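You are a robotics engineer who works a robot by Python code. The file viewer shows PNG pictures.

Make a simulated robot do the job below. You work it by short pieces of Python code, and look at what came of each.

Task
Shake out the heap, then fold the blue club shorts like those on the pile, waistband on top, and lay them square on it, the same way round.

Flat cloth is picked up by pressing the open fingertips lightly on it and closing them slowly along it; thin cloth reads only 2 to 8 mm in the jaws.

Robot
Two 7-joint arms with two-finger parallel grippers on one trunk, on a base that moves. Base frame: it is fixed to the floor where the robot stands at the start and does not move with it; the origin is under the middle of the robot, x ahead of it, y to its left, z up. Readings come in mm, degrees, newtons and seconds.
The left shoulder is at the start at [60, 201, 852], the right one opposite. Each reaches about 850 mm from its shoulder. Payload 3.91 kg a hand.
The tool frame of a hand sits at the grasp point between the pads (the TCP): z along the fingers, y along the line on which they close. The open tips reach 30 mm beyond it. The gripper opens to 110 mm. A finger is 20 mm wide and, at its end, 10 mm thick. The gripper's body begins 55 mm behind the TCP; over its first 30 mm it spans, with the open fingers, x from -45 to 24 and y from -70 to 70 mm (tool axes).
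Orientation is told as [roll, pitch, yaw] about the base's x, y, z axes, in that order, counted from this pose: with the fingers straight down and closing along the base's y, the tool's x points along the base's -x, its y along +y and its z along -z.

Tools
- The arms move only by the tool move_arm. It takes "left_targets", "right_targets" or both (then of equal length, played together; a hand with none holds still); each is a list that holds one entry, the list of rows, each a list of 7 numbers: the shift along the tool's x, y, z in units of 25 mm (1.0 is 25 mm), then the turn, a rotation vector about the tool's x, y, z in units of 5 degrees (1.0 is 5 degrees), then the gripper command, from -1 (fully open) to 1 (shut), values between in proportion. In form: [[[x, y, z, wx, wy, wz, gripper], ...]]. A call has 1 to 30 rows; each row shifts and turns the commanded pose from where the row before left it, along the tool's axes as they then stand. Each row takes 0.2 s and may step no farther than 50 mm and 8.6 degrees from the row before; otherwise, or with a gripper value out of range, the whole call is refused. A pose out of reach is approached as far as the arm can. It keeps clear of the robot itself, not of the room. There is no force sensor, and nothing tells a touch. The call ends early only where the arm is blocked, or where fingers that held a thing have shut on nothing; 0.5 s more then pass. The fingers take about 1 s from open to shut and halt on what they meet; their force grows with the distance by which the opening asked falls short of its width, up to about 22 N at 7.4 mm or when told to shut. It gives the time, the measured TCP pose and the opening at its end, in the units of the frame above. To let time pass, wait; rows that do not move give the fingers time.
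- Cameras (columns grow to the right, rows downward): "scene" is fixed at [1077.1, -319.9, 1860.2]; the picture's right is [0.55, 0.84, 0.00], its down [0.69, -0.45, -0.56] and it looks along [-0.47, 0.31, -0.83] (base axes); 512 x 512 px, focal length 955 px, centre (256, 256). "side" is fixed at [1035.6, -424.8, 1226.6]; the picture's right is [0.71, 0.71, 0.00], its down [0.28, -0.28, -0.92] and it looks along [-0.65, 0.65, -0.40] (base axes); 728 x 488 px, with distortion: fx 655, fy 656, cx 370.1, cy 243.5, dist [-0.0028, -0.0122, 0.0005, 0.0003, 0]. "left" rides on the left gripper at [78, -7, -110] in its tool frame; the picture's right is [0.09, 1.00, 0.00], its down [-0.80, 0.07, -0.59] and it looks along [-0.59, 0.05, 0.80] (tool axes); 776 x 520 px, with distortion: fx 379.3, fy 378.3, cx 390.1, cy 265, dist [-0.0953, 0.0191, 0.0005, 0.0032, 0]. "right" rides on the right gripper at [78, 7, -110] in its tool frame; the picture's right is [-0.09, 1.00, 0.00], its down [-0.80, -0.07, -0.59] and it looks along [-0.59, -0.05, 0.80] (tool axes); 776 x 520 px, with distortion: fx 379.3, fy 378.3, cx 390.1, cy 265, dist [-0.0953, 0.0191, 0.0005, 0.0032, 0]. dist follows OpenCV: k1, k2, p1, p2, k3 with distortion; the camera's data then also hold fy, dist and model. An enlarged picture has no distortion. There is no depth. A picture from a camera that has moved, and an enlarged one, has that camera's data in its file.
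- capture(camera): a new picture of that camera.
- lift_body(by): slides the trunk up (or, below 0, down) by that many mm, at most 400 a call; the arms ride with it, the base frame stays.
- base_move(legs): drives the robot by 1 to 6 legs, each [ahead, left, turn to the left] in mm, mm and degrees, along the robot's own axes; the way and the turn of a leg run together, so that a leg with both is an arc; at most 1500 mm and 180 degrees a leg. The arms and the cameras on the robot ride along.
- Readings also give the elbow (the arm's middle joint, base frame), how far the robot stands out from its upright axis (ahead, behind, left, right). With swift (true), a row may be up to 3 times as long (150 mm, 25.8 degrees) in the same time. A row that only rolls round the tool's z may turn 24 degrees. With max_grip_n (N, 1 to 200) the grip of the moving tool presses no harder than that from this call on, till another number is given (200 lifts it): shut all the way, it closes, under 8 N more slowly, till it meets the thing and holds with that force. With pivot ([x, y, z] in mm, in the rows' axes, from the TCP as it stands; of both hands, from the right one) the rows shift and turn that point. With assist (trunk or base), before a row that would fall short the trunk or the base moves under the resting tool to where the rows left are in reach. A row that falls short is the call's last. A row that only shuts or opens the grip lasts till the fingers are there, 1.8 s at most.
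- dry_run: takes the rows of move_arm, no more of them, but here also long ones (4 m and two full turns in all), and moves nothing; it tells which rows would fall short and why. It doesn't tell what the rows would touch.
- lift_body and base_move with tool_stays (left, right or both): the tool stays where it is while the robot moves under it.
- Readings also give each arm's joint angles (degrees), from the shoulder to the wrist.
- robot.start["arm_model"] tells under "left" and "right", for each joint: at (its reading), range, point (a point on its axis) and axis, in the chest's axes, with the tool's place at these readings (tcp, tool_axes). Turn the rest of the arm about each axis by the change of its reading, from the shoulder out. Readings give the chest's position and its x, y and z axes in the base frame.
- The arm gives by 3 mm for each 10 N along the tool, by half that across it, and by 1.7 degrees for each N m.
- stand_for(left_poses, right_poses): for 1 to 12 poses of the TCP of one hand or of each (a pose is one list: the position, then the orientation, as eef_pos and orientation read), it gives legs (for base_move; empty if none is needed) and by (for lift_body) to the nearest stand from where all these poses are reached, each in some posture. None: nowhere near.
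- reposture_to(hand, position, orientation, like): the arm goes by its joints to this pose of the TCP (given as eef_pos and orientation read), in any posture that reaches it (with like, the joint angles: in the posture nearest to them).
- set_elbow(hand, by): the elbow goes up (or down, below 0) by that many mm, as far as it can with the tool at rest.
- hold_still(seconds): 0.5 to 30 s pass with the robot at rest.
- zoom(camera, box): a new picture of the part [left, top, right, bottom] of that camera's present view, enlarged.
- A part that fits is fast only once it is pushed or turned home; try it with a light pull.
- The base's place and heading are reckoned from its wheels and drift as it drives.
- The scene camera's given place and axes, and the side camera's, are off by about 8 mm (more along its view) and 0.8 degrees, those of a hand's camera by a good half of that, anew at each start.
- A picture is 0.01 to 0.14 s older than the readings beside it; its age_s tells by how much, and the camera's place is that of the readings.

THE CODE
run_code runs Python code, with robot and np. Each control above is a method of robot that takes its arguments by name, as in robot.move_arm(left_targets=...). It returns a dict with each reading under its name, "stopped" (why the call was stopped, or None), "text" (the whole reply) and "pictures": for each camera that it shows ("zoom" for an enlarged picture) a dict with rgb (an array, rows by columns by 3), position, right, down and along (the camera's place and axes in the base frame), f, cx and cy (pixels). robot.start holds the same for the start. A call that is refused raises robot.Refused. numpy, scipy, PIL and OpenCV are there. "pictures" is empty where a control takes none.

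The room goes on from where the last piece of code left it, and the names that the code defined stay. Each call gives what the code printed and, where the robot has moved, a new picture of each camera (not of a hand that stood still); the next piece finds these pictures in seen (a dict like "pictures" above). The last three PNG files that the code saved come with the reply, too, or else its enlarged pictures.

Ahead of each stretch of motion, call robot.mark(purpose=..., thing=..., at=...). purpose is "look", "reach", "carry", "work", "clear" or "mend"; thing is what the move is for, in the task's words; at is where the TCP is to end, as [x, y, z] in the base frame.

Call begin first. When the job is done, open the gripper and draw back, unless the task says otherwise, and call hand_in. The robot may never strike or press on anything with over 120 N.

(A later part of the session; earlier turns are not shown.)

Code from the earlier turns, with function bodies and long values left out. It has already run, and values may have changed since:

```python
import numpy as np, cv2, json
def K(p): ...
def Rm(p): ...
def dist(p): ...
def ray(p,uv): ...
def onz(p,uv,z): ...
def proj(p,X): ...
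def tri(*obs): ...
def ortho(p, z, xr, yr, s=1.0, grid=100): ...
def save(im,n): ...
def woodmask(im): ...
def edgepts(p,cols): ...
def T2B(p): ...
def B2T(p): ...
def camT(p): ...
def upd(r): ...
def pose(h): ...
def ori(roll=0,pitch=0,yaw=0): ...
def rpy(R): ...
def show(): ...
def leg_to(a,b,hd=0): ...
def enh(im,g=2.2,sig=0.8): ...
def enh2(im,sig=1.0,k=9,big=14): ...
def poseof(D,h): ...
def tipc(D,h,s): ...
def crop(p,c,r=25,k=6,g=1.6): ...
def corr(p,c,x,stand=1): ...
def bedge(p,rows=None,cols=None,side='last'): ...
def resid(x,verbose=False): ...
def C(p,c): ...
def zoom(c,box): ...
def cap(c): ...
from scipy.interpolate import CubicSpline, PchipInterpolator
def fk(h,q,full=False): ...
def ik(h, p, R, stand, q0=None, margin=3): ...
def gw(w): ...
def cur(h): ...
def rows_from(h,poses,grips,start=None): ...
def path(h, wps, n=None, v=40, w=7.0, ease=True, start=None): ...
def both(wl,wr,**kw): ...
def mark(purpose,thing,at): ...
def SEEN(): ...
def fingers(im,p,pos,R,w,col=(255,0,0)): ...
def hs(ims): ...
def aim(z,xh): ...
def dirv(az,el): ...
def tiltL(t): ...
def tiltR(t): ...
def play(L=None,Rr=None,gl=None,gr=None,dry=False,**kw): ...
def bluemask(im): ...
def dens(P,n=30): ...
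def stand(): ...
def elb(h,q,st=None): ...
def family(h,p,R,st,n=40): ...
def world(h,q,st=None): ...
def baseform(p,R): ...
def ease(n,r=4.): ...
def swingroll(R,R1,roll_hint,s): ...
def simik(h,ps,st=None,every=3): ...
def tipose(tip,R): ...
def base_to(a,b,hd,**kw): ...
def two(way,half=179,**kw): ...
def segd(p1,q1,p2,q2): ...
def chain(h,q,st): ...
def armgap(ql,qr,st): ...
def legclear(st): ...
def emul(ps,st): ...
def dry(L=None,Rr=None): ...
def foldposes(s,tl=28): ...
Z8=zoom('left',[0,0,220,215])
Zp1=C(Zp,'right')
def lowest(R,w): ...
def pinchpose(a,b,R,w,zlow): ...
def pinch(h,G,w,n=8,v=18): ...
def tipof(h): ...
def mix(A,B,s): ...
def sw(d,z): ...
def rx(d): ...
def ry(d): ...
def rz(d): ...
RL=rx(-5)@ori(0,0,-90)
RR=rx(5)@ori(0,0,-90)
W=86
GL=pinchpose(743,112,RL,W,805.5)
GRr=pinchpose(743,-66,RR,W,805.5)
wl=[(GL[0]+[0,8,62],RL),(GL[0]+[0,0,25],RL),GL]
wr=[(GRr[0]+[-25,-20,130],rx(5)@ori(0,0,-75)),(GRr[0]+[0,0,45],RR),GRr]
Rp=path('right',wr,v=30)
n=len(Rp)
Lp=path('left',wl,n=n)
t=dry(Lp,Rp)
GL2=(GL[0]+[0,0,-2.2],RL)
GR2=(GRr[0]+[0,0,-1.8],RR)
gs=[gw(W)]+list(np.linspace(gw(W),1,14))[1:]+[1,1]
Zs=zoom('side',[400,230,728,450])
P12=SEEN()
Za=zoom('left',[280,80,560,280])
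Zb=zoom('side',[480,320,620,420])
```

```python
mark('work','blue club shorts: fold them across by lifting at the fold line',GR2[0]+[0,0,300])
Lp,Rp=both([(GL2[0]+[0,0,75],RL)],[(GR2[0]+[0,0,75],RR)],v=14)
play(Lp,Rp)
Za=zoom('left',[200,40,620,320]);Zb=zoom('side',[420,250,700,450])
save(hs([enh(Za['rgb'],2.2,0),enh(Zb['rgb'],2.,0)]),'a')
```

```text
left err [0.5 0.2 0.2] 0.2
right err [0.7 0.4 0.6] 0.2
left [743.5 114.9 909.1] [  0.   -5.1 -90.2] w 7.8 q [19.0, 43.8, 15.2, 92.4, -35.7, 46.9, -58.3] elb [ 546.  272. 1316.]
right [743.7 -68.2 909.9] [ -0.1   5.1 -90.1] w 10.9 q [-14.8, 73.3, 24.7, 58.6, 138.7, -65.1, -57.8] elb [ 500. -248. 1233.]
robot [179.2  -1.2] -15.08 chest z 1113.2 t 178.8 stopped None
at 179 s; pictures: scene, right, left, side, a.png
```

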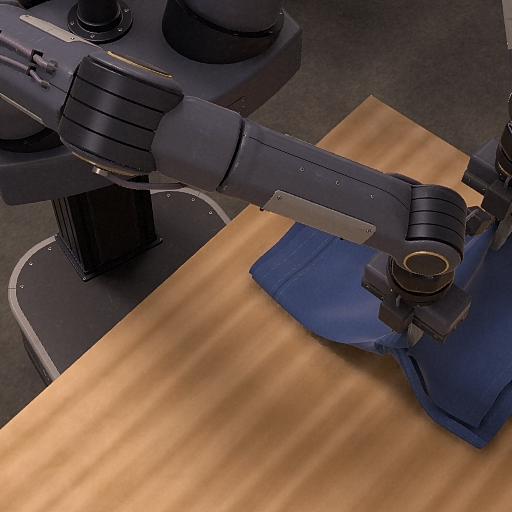

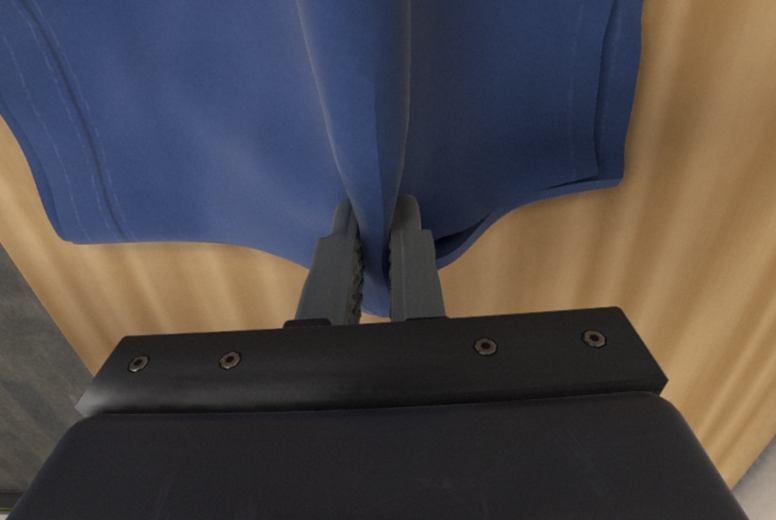

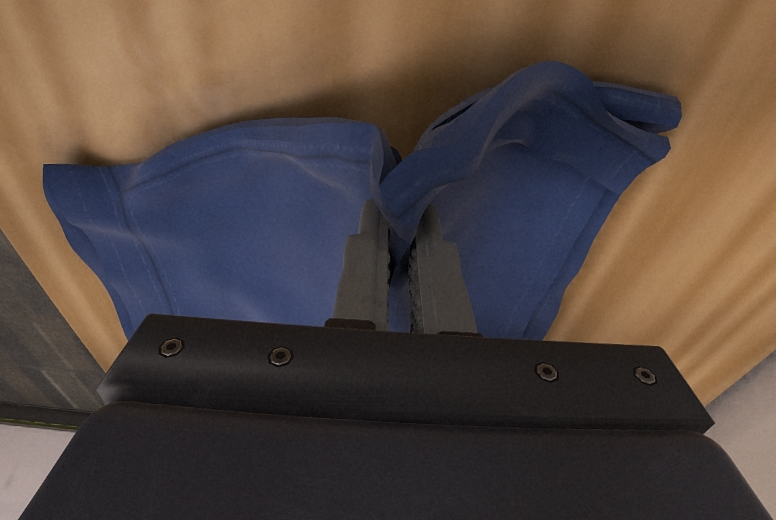

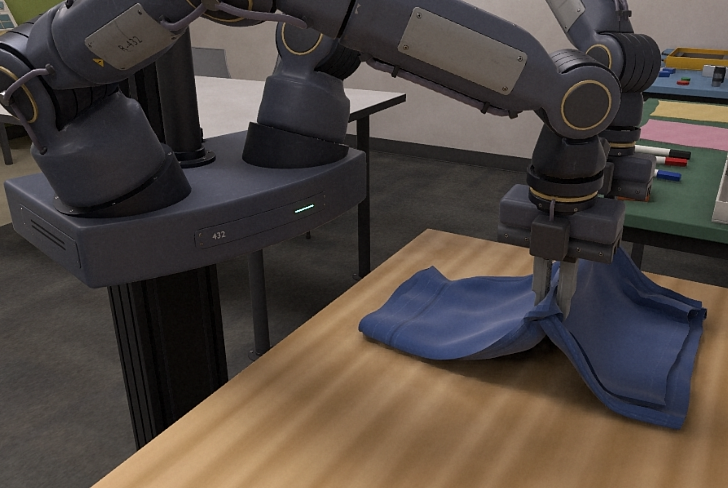

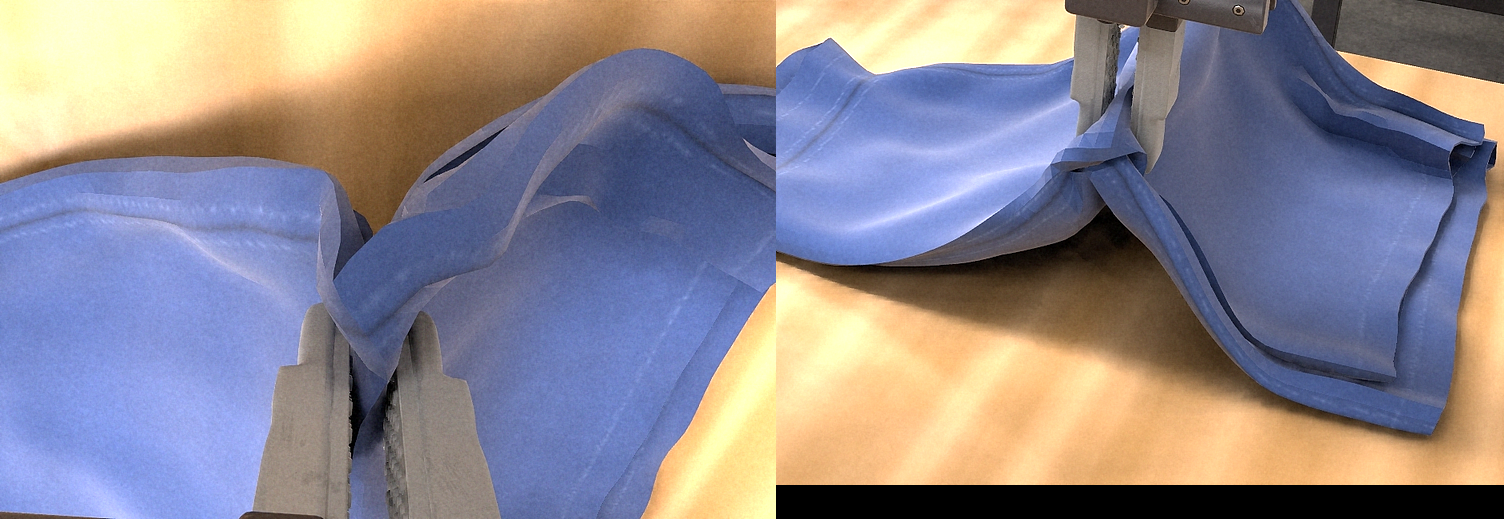

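```python
st=stand();Q=rz(st[2]);o=np.array([st[0],st[1],0])
tl=o+Q@np.array([385,49,1105.]);tr=o+Q@np.array([385,-129,1105.]);print(tl,tr)
wl=[tipose([738,112,960],RL),tipose([715,108,1050],RL),tipose(tl,Q@RL)];wr=[tipose([738,-66,960],RR),tipose([715,-70,1050],RR),tipose(tr,Q@RR)]
n=20
fl=PchipInterpolator([0,.22,.5,1],np.array([tipof('left')]+[w[0]+w[1][:,2]*30 for w in wl]));fr=PchipInterpolator([0,.22,.5,1],np.array([tipof('right')]+[w[0]+w[1][:,2]*30 for w in wr]))
Lp=[];Rp=[]
for s in ease(n):
    m=(fl(s)+fr(s))/2;q=rz(st[2]*np.clip((s-.45)/.55,0,1));d=q@np.array([0,89,0.])
    Lp.append(tipose(m+d,q@RL));Rp.append(tipose(m-d,q@RR))
t=dry(Lp,Rp);print(t)
if 'every row' in t: play(Lp,Rp)
Zb=zoom('side',[300,60,600,400]);save(enh(Zb['rgb'],2.,0),'a')
```

```text
[ 569.5945378   -51.64445532 1105.        ] [ 523.28472649 -223.51475926 1105.        ]
every row is in reach
left err [-0.6 -0.1 -0.5] 0.1
right err [-0.  -0.1 -0.4] 0.2
left [ 569.7  -49.2 1134.4] [   0.    -4.9 -105.1] w 7.8 q [-6.7, 21.4, 31.7, 100.3, -24.3, 72.6, -42.8] elb [ 435.  239. 1414.]
right [ 522.6 -226.1 1134.5] [   0.     5.1 -104.9] w 10.7 q [5.2, 13.6, 31.2, 104.0, 158.5, -72.3, -56.5] elb [ 232. -345. 1419.]
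robot [179.2  -1.2] -15.08 chest z 1112.8 t 183.9 stopped None
at 185 s; pictures: scene, right, left, side, a.png
```

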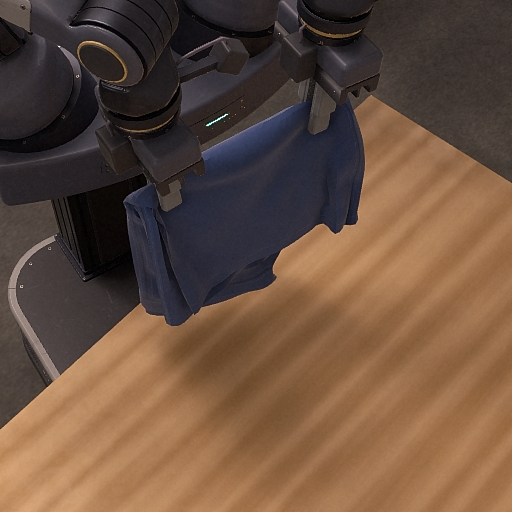

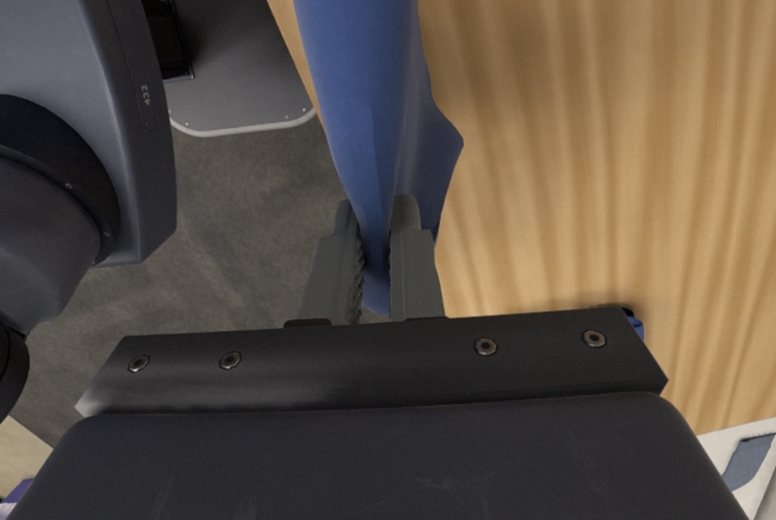

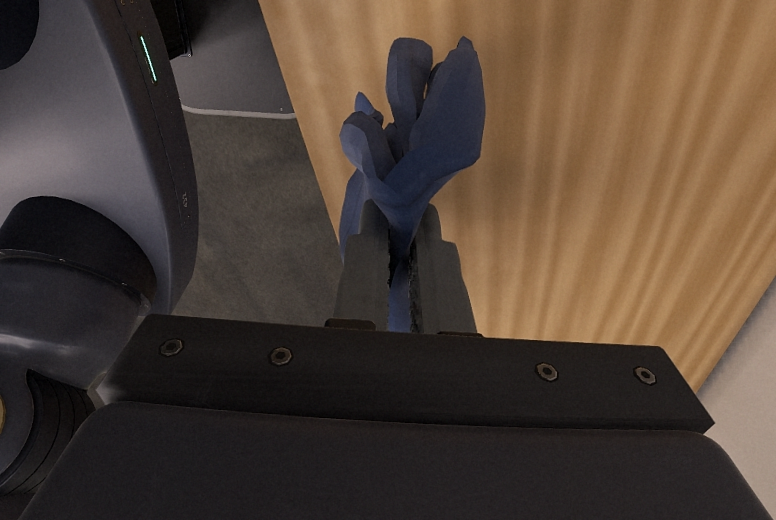

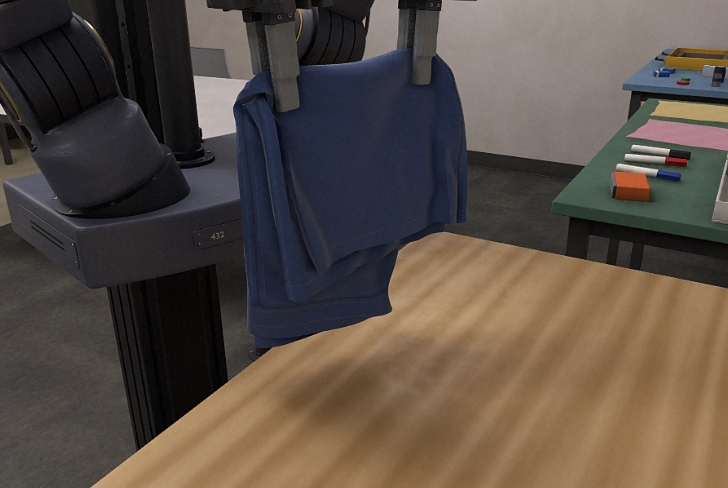

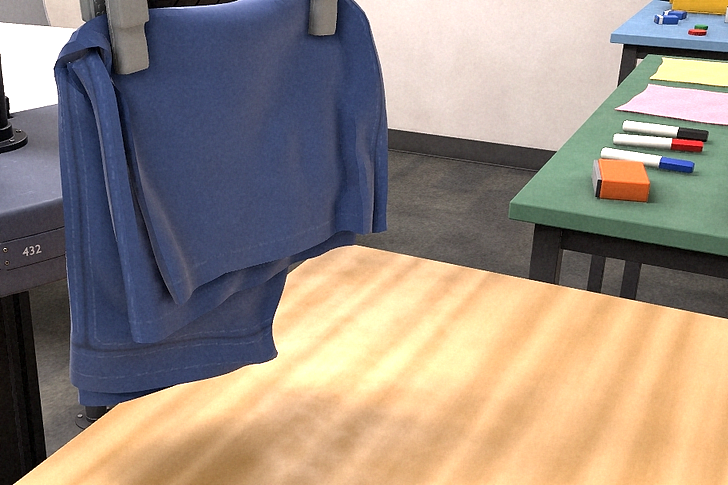

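```python
P13=SEEN();pr,Rr_=pose('right');tr=pr+Rr_[:,2]*30
Qh=rz(stand()[2])
for nm,a,b in(('wb right bottom',(148,313),(254,338)),('wb left bottom',(276,280),(391,311)),('outer leg inner',(196,309),(322,273)),('inner leg inner',(170,324),(292,299)),('top right',(124,201),(235,108))):
    X,e=tri((P13['scene'],a),(P13['side'],b));print(nm,(Qh.T@(X-tr)).round(),e)
mark('carry','folded blue club shorts to the pile',[600,-851,1135])
base_to(215,-720,0)
```

```text
wb right bottom [ -25.  -29. -233.] [1.9, 1.9]
wb left bottom [  11.  133. -253.] [0.7, 0.7]
outer leg inner [  49.   -2. -144.] [0.6, 0.6]
inner leg inner [  40.  -30. -164.] [0.5, 0.5]
top right [-17. -37.   3.] [1.1, 1.1]
left [ 598.1 -661.6 1134.7] [  0.   -4.9 -89.9] w 7.8 q [-6.6, 21.3, 31.7, 100.3, -24.2, 72.6, -42.9] elb [ 393. -420. 1414.]
right [ 599.  -844.5 1135. ] [ -0.    5.  -89.7] w 10.9 q [5.1, 13.6, 31.2, 104.0, 158.4, -72.3, -56.4] elb [  350. -1036.  1419.]
robot [ 213.1 -718. ] 0.12 chest z 1112.8 t 188.7 stopped None
at 189 s; pictures: scene, right, left, side
```

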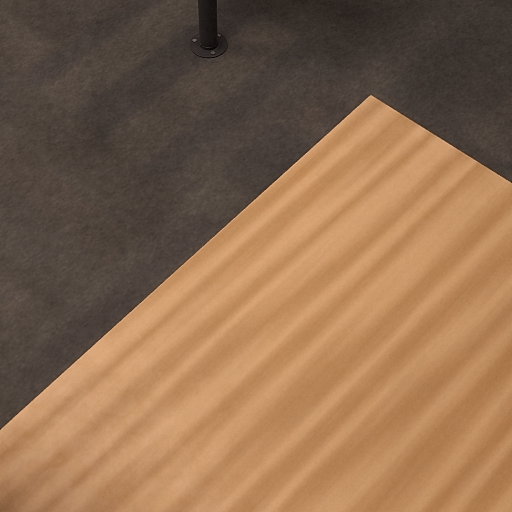

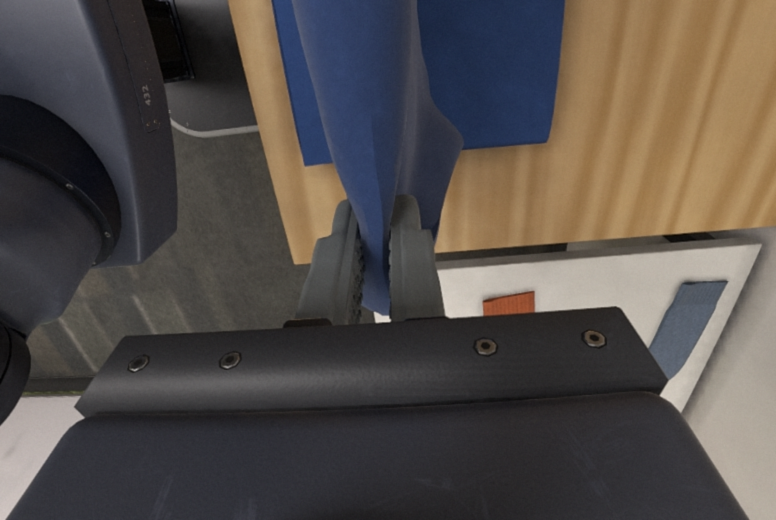

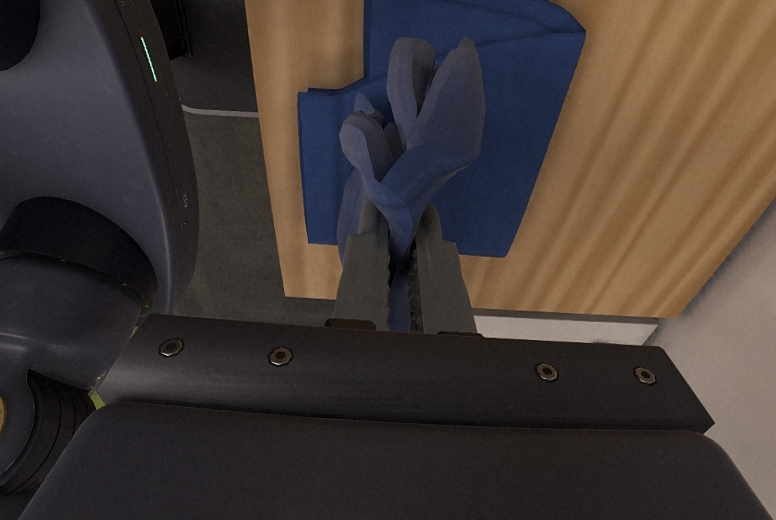

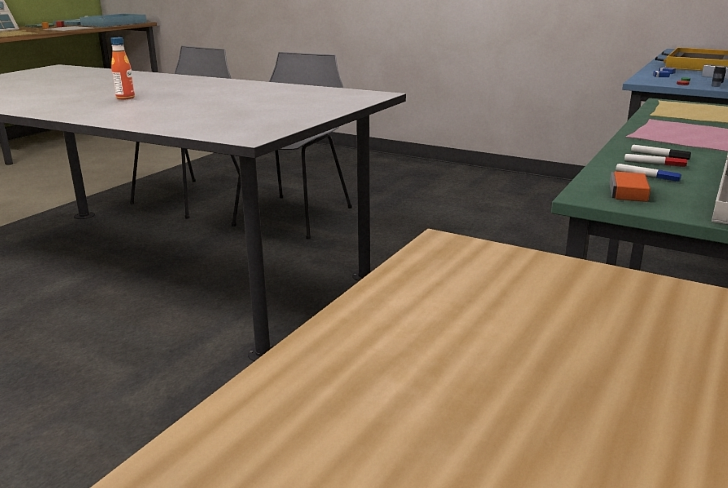

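```python
P14={c:cap(c) for c in('left','right')}
Za=zoom('left',[280,0,610,280]);Zb=zoom('right',[260,0,590,220])
save(hs([enh(Za['rgb'],2.,0),enh(Zb['rgb'],1.8,0)]),'a')
L_,R_=P14['left'],P14['right']
print('near right',tri((R_,(304,166)),(L_,(308,243))),tri((R_,(304,166)),(L_,(308,243)),(Zp1,(2,119))))
print('far right',tri((R_,(548,142)),(L_,(505,257))),tri((R_,(548,142)),(L_,(505,257)),(Zp1,(257,473)),(Z8,(180,476))))
print('far left',tri((L_,(585,33)),(Zp1,(585,453)),(Z8,(503,426))))
print('near left',tri((L_,(298,93)),(Zp1,(297,95))))
print('table corner',tri((R_,(295,265)),(L_,(285,296))),onz(R_,(295,265),799.5),onz(L_,(285,296),799.5),onz(L_,(246,0),799.5),onz(L_,(678,317),799.5))
save(hs([enh(ortho(p,835,(420,830),(-1000,-560),1.7,50),1.7,0) for p in(L_,R_)]),'b')
```

```text
near right (array([ 503.7, -889.8,  845. ]), [0.6, 0.6]) (array([ 500.9, -894.2,  834. ]), [1.4, 3.6, 2.4])
far right (array([ 766.6, -885.3,  848.7]), [1.0, 1.0]) (array([ 765.2, -886.7,  845. ]), [1.7, 3.8, 5.6, 1.9])
far left (array([ 770.3, -616.4,  841.1]), [1.0, 2.6, 2.0])
near left (array([ 502.3, -698.7,  835.7]), [1.8, 1.8])
table corner (array([  450.5, -1039.4,   803.1]), [0.3, 0.3]) [  449.6055043 -1041.4272029   799.5      ] [  449.08889882 -1043.35321254   799.5       ] [ 444.5743959  -621.71915207  799.5       ] [ 1151.73599088 -1032.68154743   799.5       ]
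at 190 s; pictures: a.png, b.png
```

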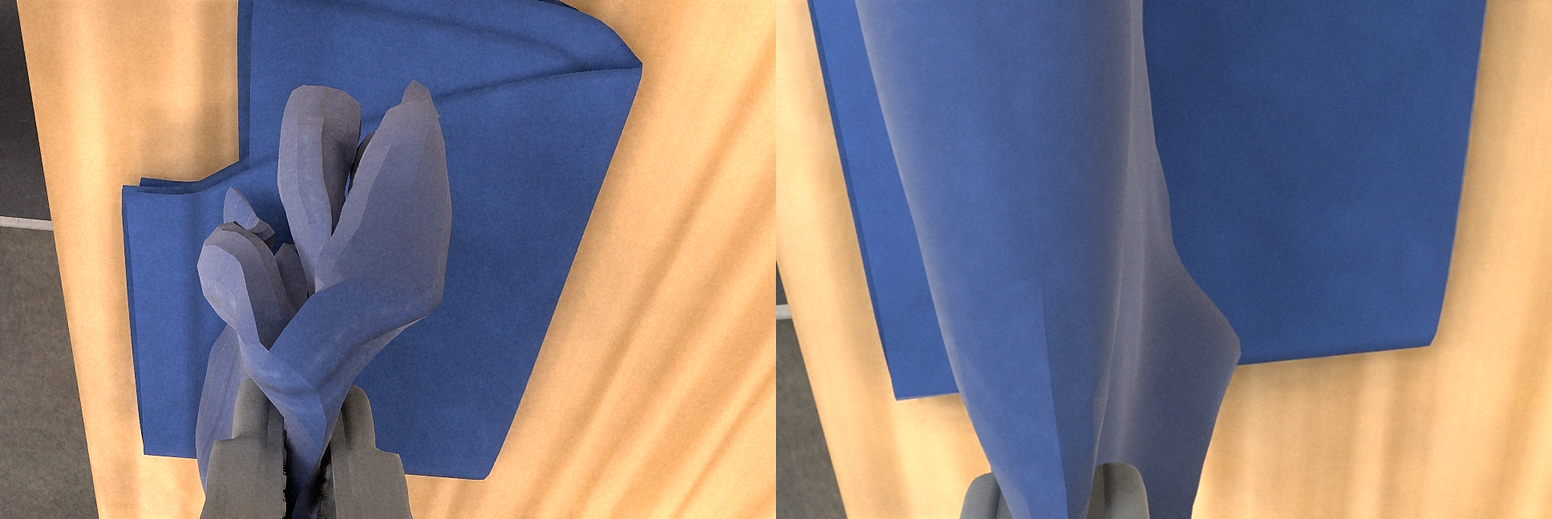

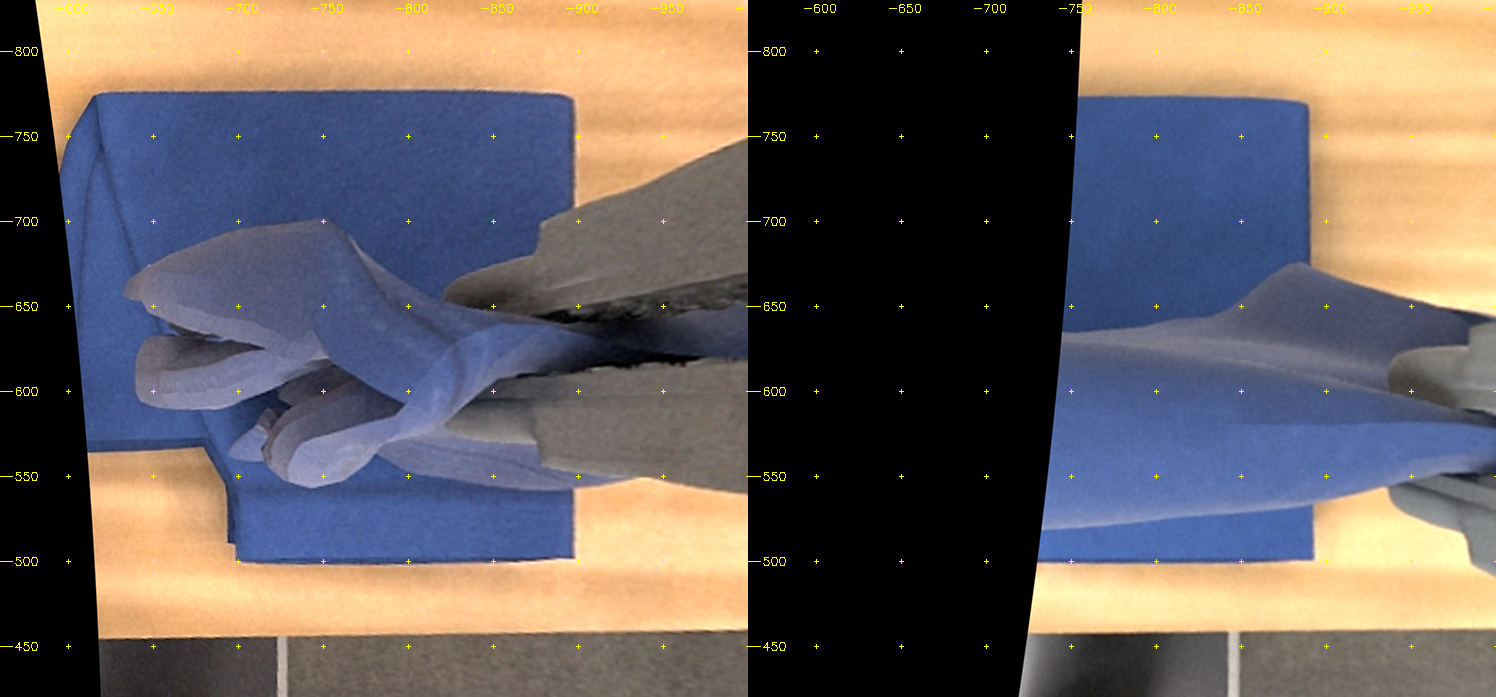

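```python
BR=-842;BL=BR+178
def laypath(way,n):
    W=np.array(way,float);s=np.r_[0,np.cumsum(np.linalg.norm(np.diff(W[:,:2],axis=0),axis=1))];f=PchipInterpolator(s/s[-1],W)
    V=f(ease(n,3.));return [tipose([a,BL,z],ry(t)@RL) for a,z,t in V],[tipose([a,BR,z],ry(t)@RR) for a,z,t in V]
t0=tipof('right');print(t0,tipof('left'))
L1,R1_=laypath([(t0[0],t0[2],0),(520,1108,0),(472,1098,0)],8)
L2,R2=laypath([(472,1098,0),(474,1075,3),(490,1043,10),(528,1000,18),(570,968,23)],11)
L3,R3=laypath([(570,968,23),(620,930,29),(685,885,35),(735,857,37)],11)
t=dry(L1+L2+L3,R1_+R2+R3);print(t)
mark('carry','folded blue club shorts onto the pile',R3[-1][0])
if 'every row' in t: play(L1+L2,R1_+R2)
```

```text
[ 598.99644848 -841.91068499 1105.11415906] [ 598.13119893 -664.15281265 1104.80964111]
every row is in reach
left err [ 0.2 -0.4 -0.2] 0.2
right err [ 0.6 -0.2 -0.1] 0.3
left [ 581.9 -661.8  995.3] [-22.9  -4.5 -88.2] w 7.8 q [-2.2, 41.9, 25.4, 100.8, -20.6, 69.5, -47.1] elb [ 497. -437. 1352.]
right [ 582.3 -844.8  995.4] [-23.    4.9 -92. ] w 10.7 q [29.2, 48.8, 57.5, 104.5, 139.0, -81.6, -38.0] elb [  494. -1110.  1280.]
robot [ 213.1 -717.8] 0.12 chest z 1112.5 t 194.8 stopped None
at 195 s; pictures: scene, right, left, side
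```

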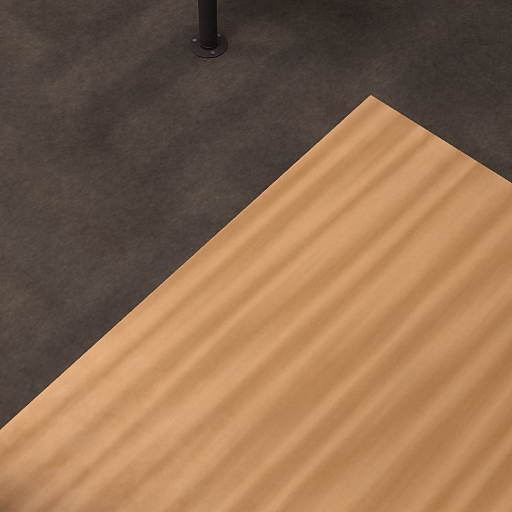

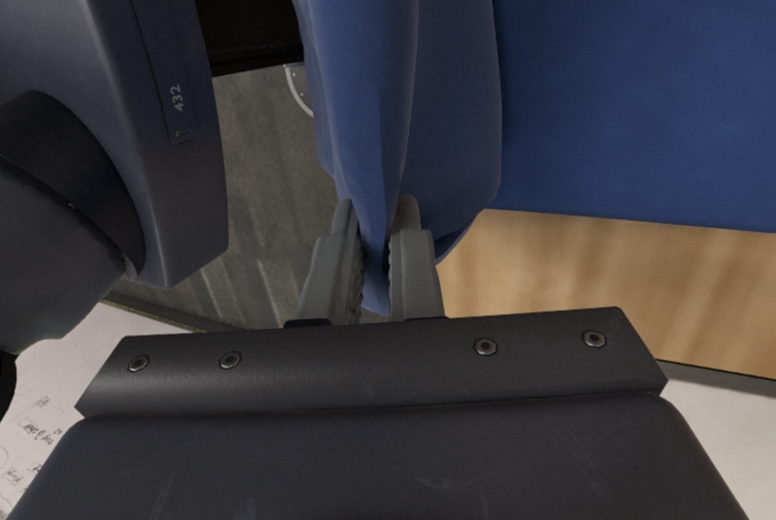

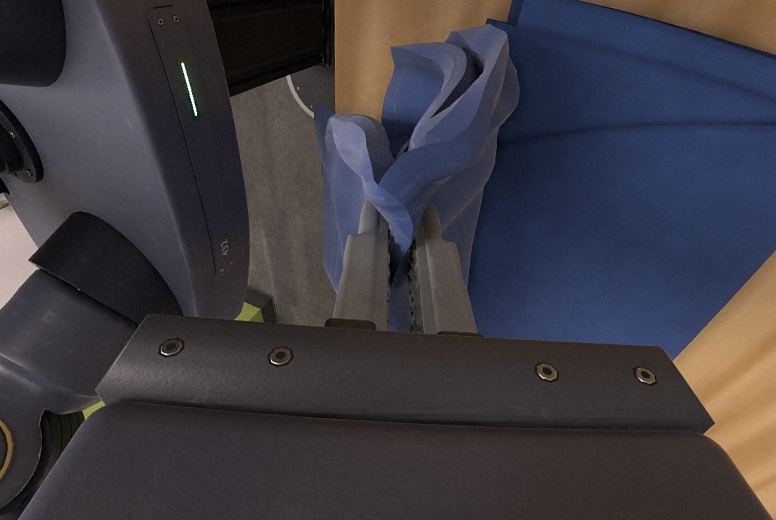

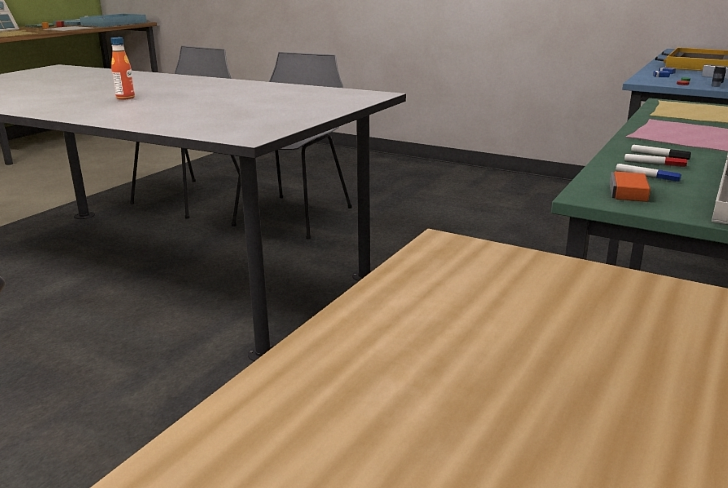

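```python
P15=SEEN();Za=zoom('left',[300,0,560,220])
save(hs([enh(Za['rgb'],2.,0),enh(ortho(P15['left'],843,(400,800),(-900,-560),1.3,50),1.8,0),enh(ortho(P15['right'],843,(400,800),(-1000,-700),1.3,50),1.6,0)]),'a')
```

```text
at 195 s; pictures: a.png
```

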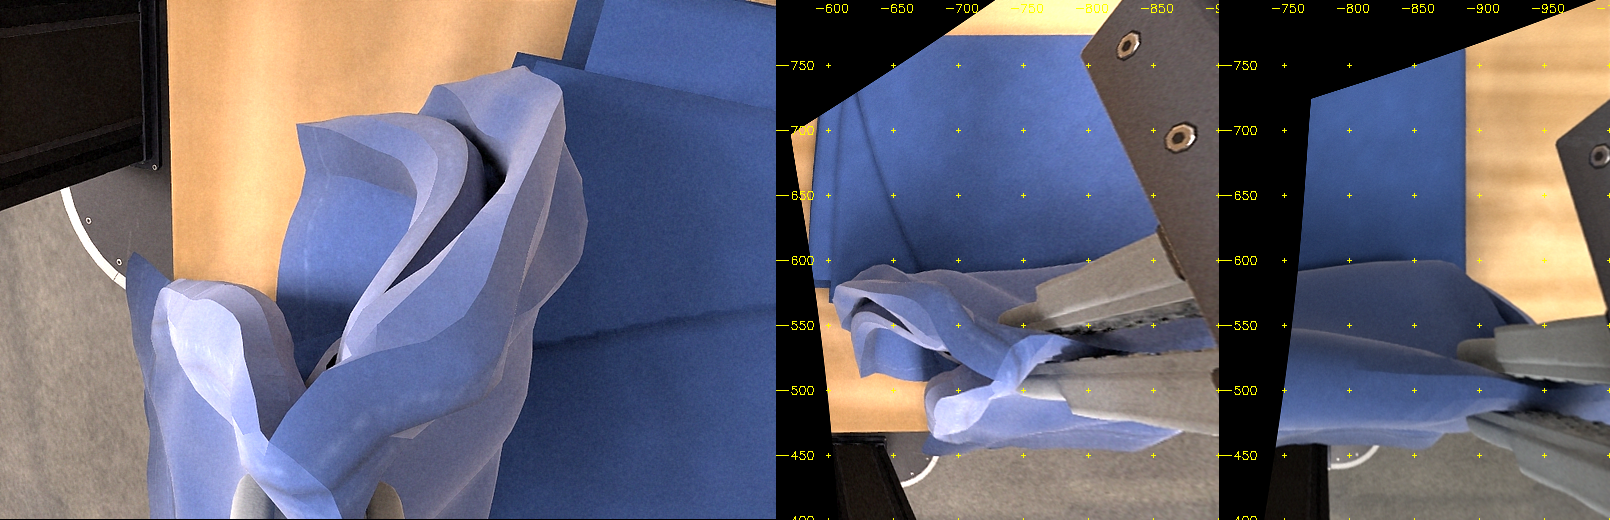

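```python
play(L3,R3)
P16=SEEN()
save(hs([enh(ortho(P16['left'],855,(420,830),(-900,-560),1.5,50),1.8,0),enh(ortho(P16['right'],855,(420,830),(-1000,-700),1.5,50),1.6,0)]),'a')
```

```text
left err [-0.9 -0.7  1.4] 0.3
right err [-0.9  0.3  1.3] 0.4
left [ 752.1 -662.1  882.3] [-37.2  -4.  -87.3] w 9.0 q [-3.9, 83.9, 18.8, 35.3, -22.3, 101.8, -65.7] elb [ 606. -524. 1155.]
right [ 752.1 -844.4  882.2] [-37.4   3.8 -93.2] w 11.2 q [10.9, 83.4, 43.9, 41.3, 132.4, -106.4, -62.6] elb [ 601. -991. 1128.]
robot [ 213.  -717.9] 0.12 chest z 1112.7 t 197.6 stopped None
at 198 s; pictures: scene, right, left, side, a.png
```

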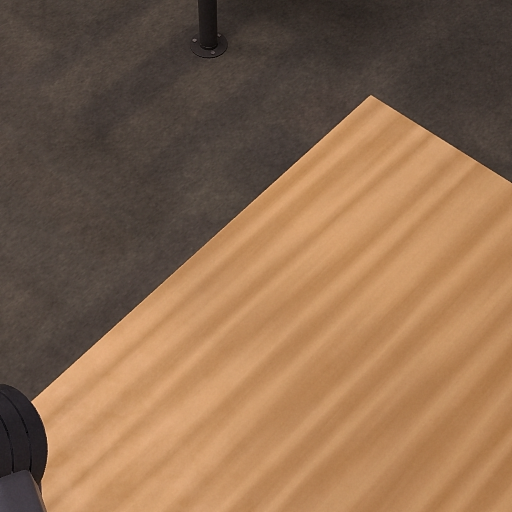

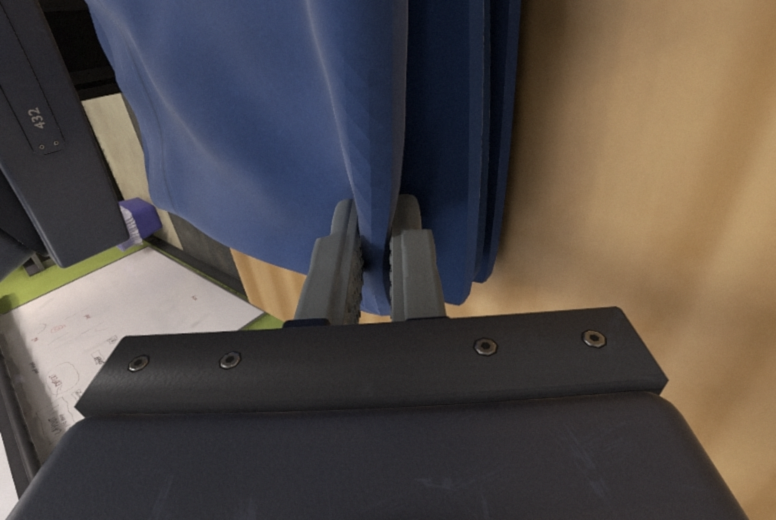

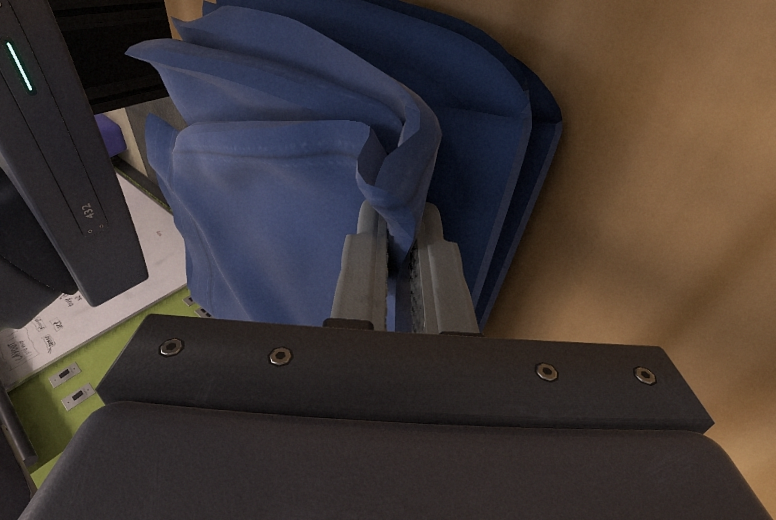

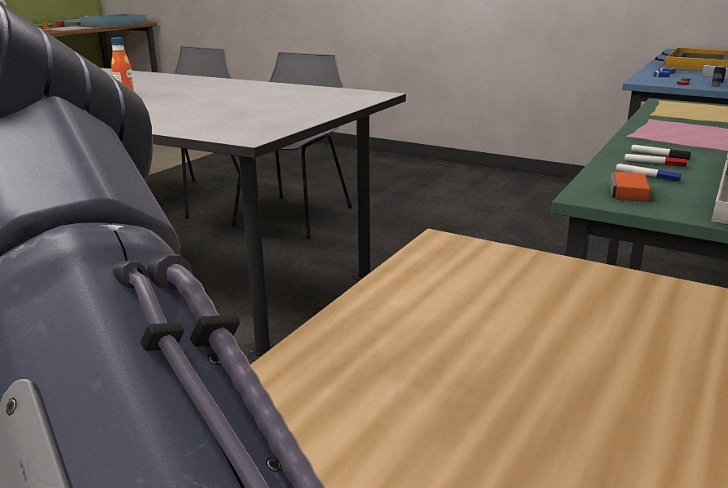

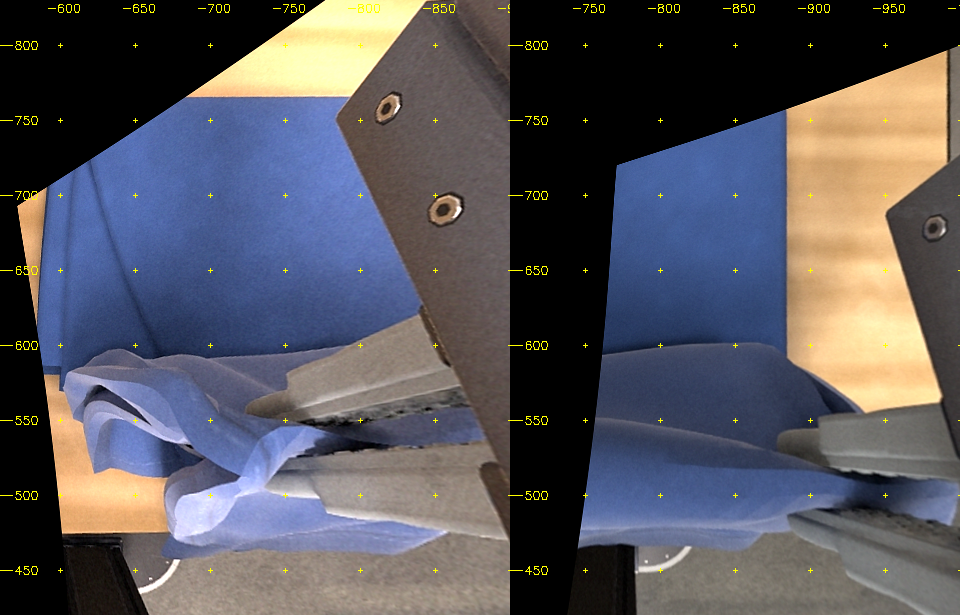

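```python
P16=SEEN()
save(hs([enh(ortho(P16['left'],860,(420,830),(-900,-560),1.5,50),1.8,0),enh(ortho(P16['right'],860,(420,830),(-1000,-700),1.5,50),1.6,0)]),'a')
for z in(850,860,870,880): print(z,onz(P16['left'],(150,115),z).round(),onz(P16['right'],(149,200),z).round(),onz(P16['left'],(126,54),z).round(),onz(P16['left'],(173,19),z).round())
```

```text
850 [ 483. -688.  850.] [ 421. -886.  850.] [ 470. -645.  850.] [ 558. -612.  850.]
860 [ 510. -679.  860.] [ 456. -877.  860.] [ 498. -639.  860.] [ 579. -609.  860.]
870 [ 537. -669.  870.] [ 491. -868.  870.] [ 526. -633.  870.] [ 600. -606.  870.]
880 [ 564. -660.  880.] [ 525. -858.  880.] [ 554. -627.  880.] [ 621. -603.  880.]
at 198 s; pictures: a.png
```

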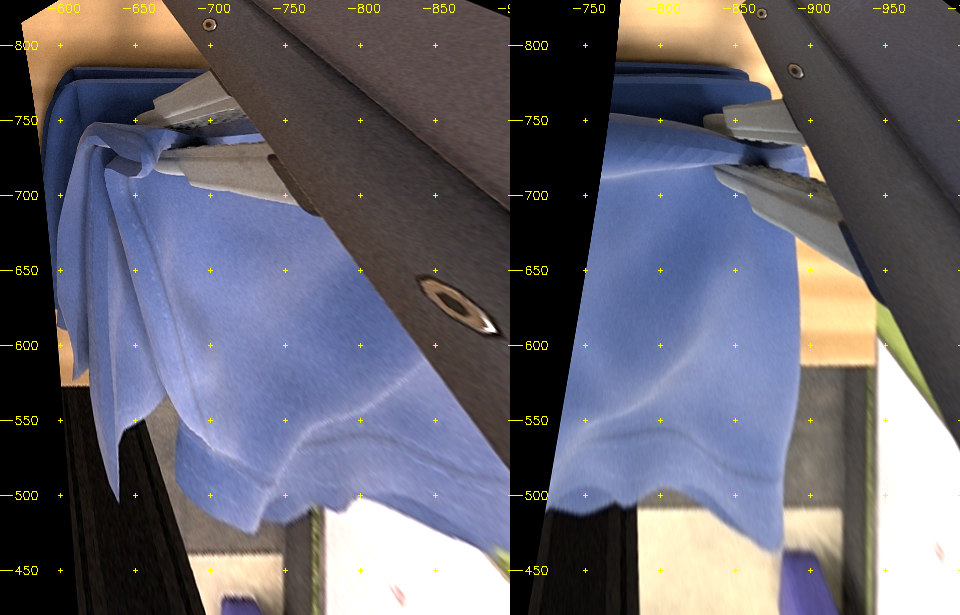

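```python
mark('clear','folded blue club shorts on the pile',[650,-800,1180])
pl,Rl=cur('left');pr,Rr_=cur('right')
offs=[(0,0,2),(1,0,5),(2,0,8),(2,0,8),(8,0,13),(20,0,23),(34,0,38),(44,0,58)]
g=[gw(18),gw(26),gw(32),gw(32),gw(32),gw(34),gw(36),gw(40)]
Lp=[(pl+o,Rl) for o in offs];Rp=[(pr+o,Rr_) for o in offs]
wl=[(pl+[20,25,140],ry(15)@RL),([640,-590,1160],ori(0,0,-90))];wr=[(pr+[20,0,140],ry(15)@RR),([640,-790,1180],ori(0,0,-85))]
n=12;L2=path('left',wl,n=n,start=Lp[-1]);R2=path('right',wr,n=n,start=Rp[-1])
t=dry(Lp+L2,Rp+R2);print(t)
g2=g+list(np.linspace(gw(40),-1,n))
if 'every row' in t: play(Lp+L2,Rp+R2,gl=g2,gr=g2)
```

```text
left hand would fall short: row 7, 8 (row 7: joint 6 at its end (1 is at the shoulder); short by 9.0 mm and 0.0 degrees; another posture of the arm reaches the last pose; with assist the robot looks for a place from which the rows are in reach)
right hand would fall short: row 8 (row 8: joint 5, 6 at its end (1 is at the shoulder); short by 13.0 mm and 0.0 degrees; another posture of the arm reaches the last pose; with assist the robot looks for a place from which the rows are in reach)
at 198 s; pictures: scene, side
```

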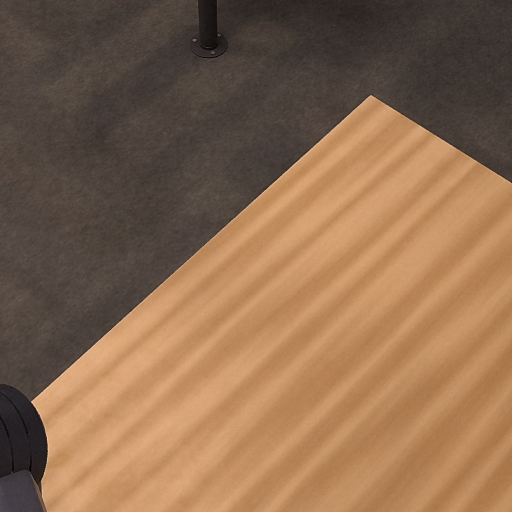

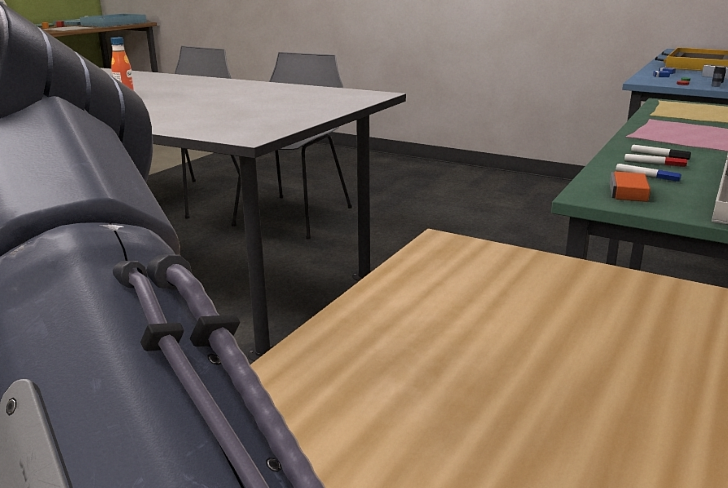

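```python
tl,tr=tipof('left'),tipof('right');leans=[37,37,36.5,36.5,35,31,26,20]
Lp=[tipose(tl+o,ry(t)@RL) for o,t in zip(offs,leans)];Rp=[tipose(tr+o,ry(t)@RR) for o,t in zip(offs,leans)]
wl=[tipose(tl+[30,25,140],ry(8)@RL),([640,-590,1160],ori(0,0,-90))];wr=[tipose(tr+[30,0,140],ry(8)@RR),([640,-790,1180],ori(0,0,-85))]
L2=path('left',wl,n=n,start=Lp[-1]);R2=path('right',wr,n=n,start=Rp[-1])
t=dry(Lp+L2,Rp+R2);print(t)
if 'every row' in t: play(Lp+L2,Rp+R2,gl=g2,gr=g2)
```

```text
every row is in reach
left err [ 0.4 -0.6 -0.4] 0.1
right err [ 0.5  0.5 -0.2] 0.1
left [ 640.4 -590.6 1159.6] [  0.1   0.  -90. ] w 109.8 q [-4.9, 19.8, 24.0, 92.0, -25.9, 80.7, -55.0] elb [ 385. -414. 1415.]
right [ 640.5 -789.5 1179.8] [  0.1   0.  -85.1] w 110.0 q [10.0, 34.2, 61.5, 86.3, 137.8, -93.9, -40.2] elb [  458. -1044.  1364.]
robot [ 213.1 -717.8] 0.12 chest z 1112.6 t 202.1 stopped None
at 202 s; pictures: scene, right, left, side
```

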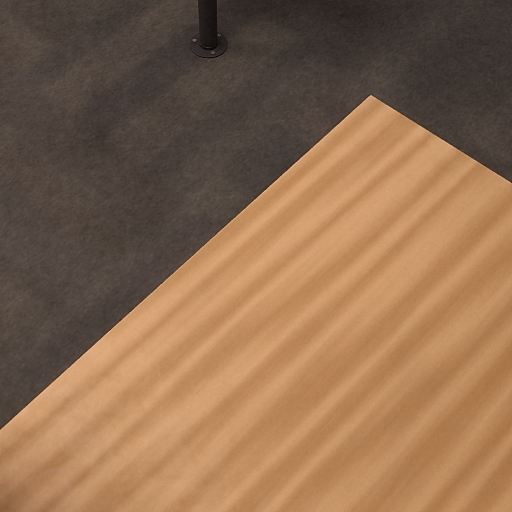

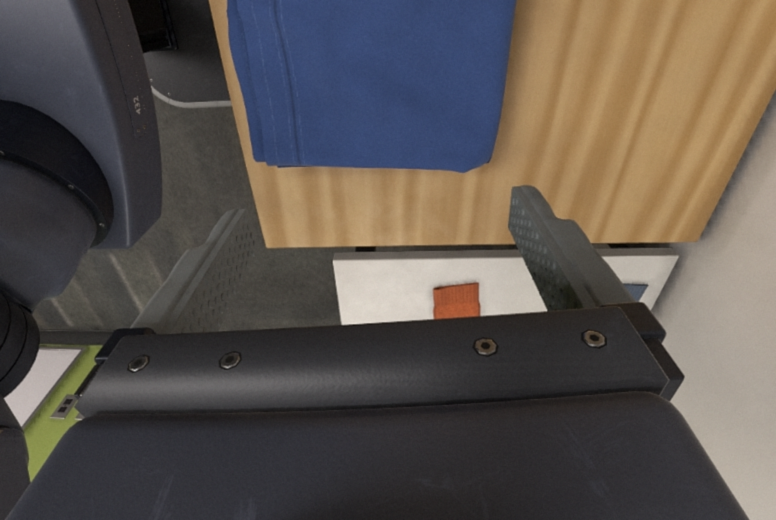

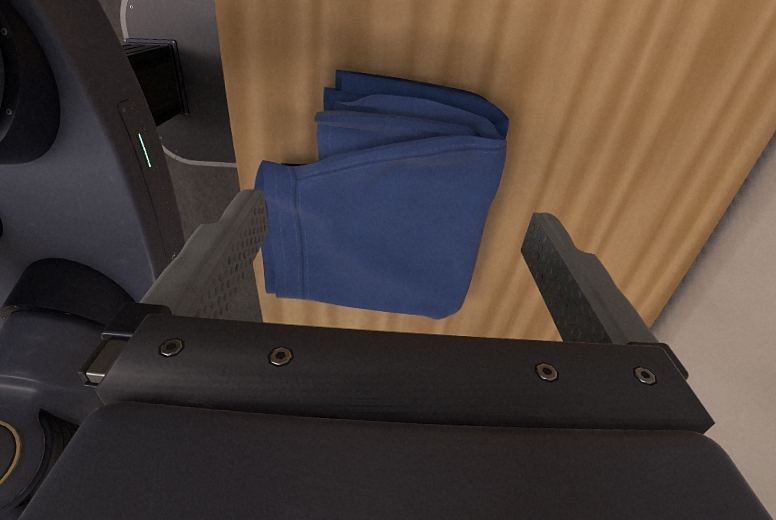

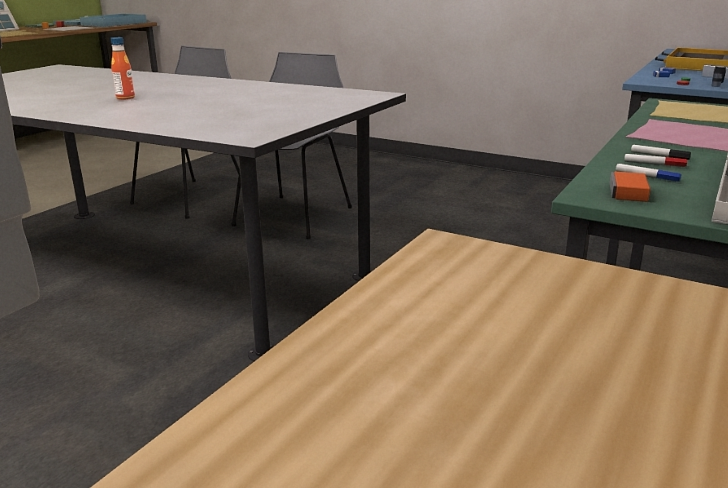

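```python
P17={c:cap(c) for c in('left','right')};L_,R_=P17['left'],P17['right']
Za=zoom('left',[220,50,540,330]);Zb=zoom('right',[210,0,540,200])
save(hs([enh(Za['rgb'],2.,0),enh(Zb['rgb'],1.8,0)]),'a')
print('inner wb right',tri((R_,(255,160)),(L_,(267,292))));print('outer wb right',tri((R_,(267,165)),(L_,(276,297))));print('seam right',tri((R_,(301,166)),(L_,(308,299))))
print('far right',tri((R_,(490,162)),(L_,(460,310))),tri((R_,(465,171)),(L_,(440,318))))
print('wb left',tri((L_,(263,161)),(P16['left'],(150,115))),'hem',tri((L_,(318,112)),(P16['left'],(126,54))))
outline=np.array([(503,-888),(770,-886),(772,-616),(745,-597),(583,-580),(580,-600),(572,-600),(572,-680),(545,-696),(503,-697)])
ims=[]
for p in(L_,R_):
    im=enh(ortho(p,862,(440,830),(-950,-540),1.8,50),1.8,0)
    cv2.polylines(im,[np.array([((-540-b)*1.8,(830-a)*1.8) for a,b in outline]).astype(np.int32)],True,(255,0,0),1);ims.append(im)
save(hs(ims),'b')
```

```text
inner wb right (array([ 488.3, -868.9,  869.2]), [0.0, 0.0])
outer wb right (array([ 501.7, -874.5,  871.9]), [0.5, 0.5])
seam right (array([ 543.5, -877.7,  868.7]), [2.2, 2.2])
far right (array([ 761.1, -873.8,  874.2]), [1.1, 1.1]) (array([ 731.1, -879.1,  887.5]), [1.7, 1.7])
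wb left (array([ 498.9, -682.1,  855.7]), [0.6, 0.6]) hem (array([ 568.2, -619.6,  883.9]), [5.0, 5.0])
at 202 s; pictures: a.png, b.png
```

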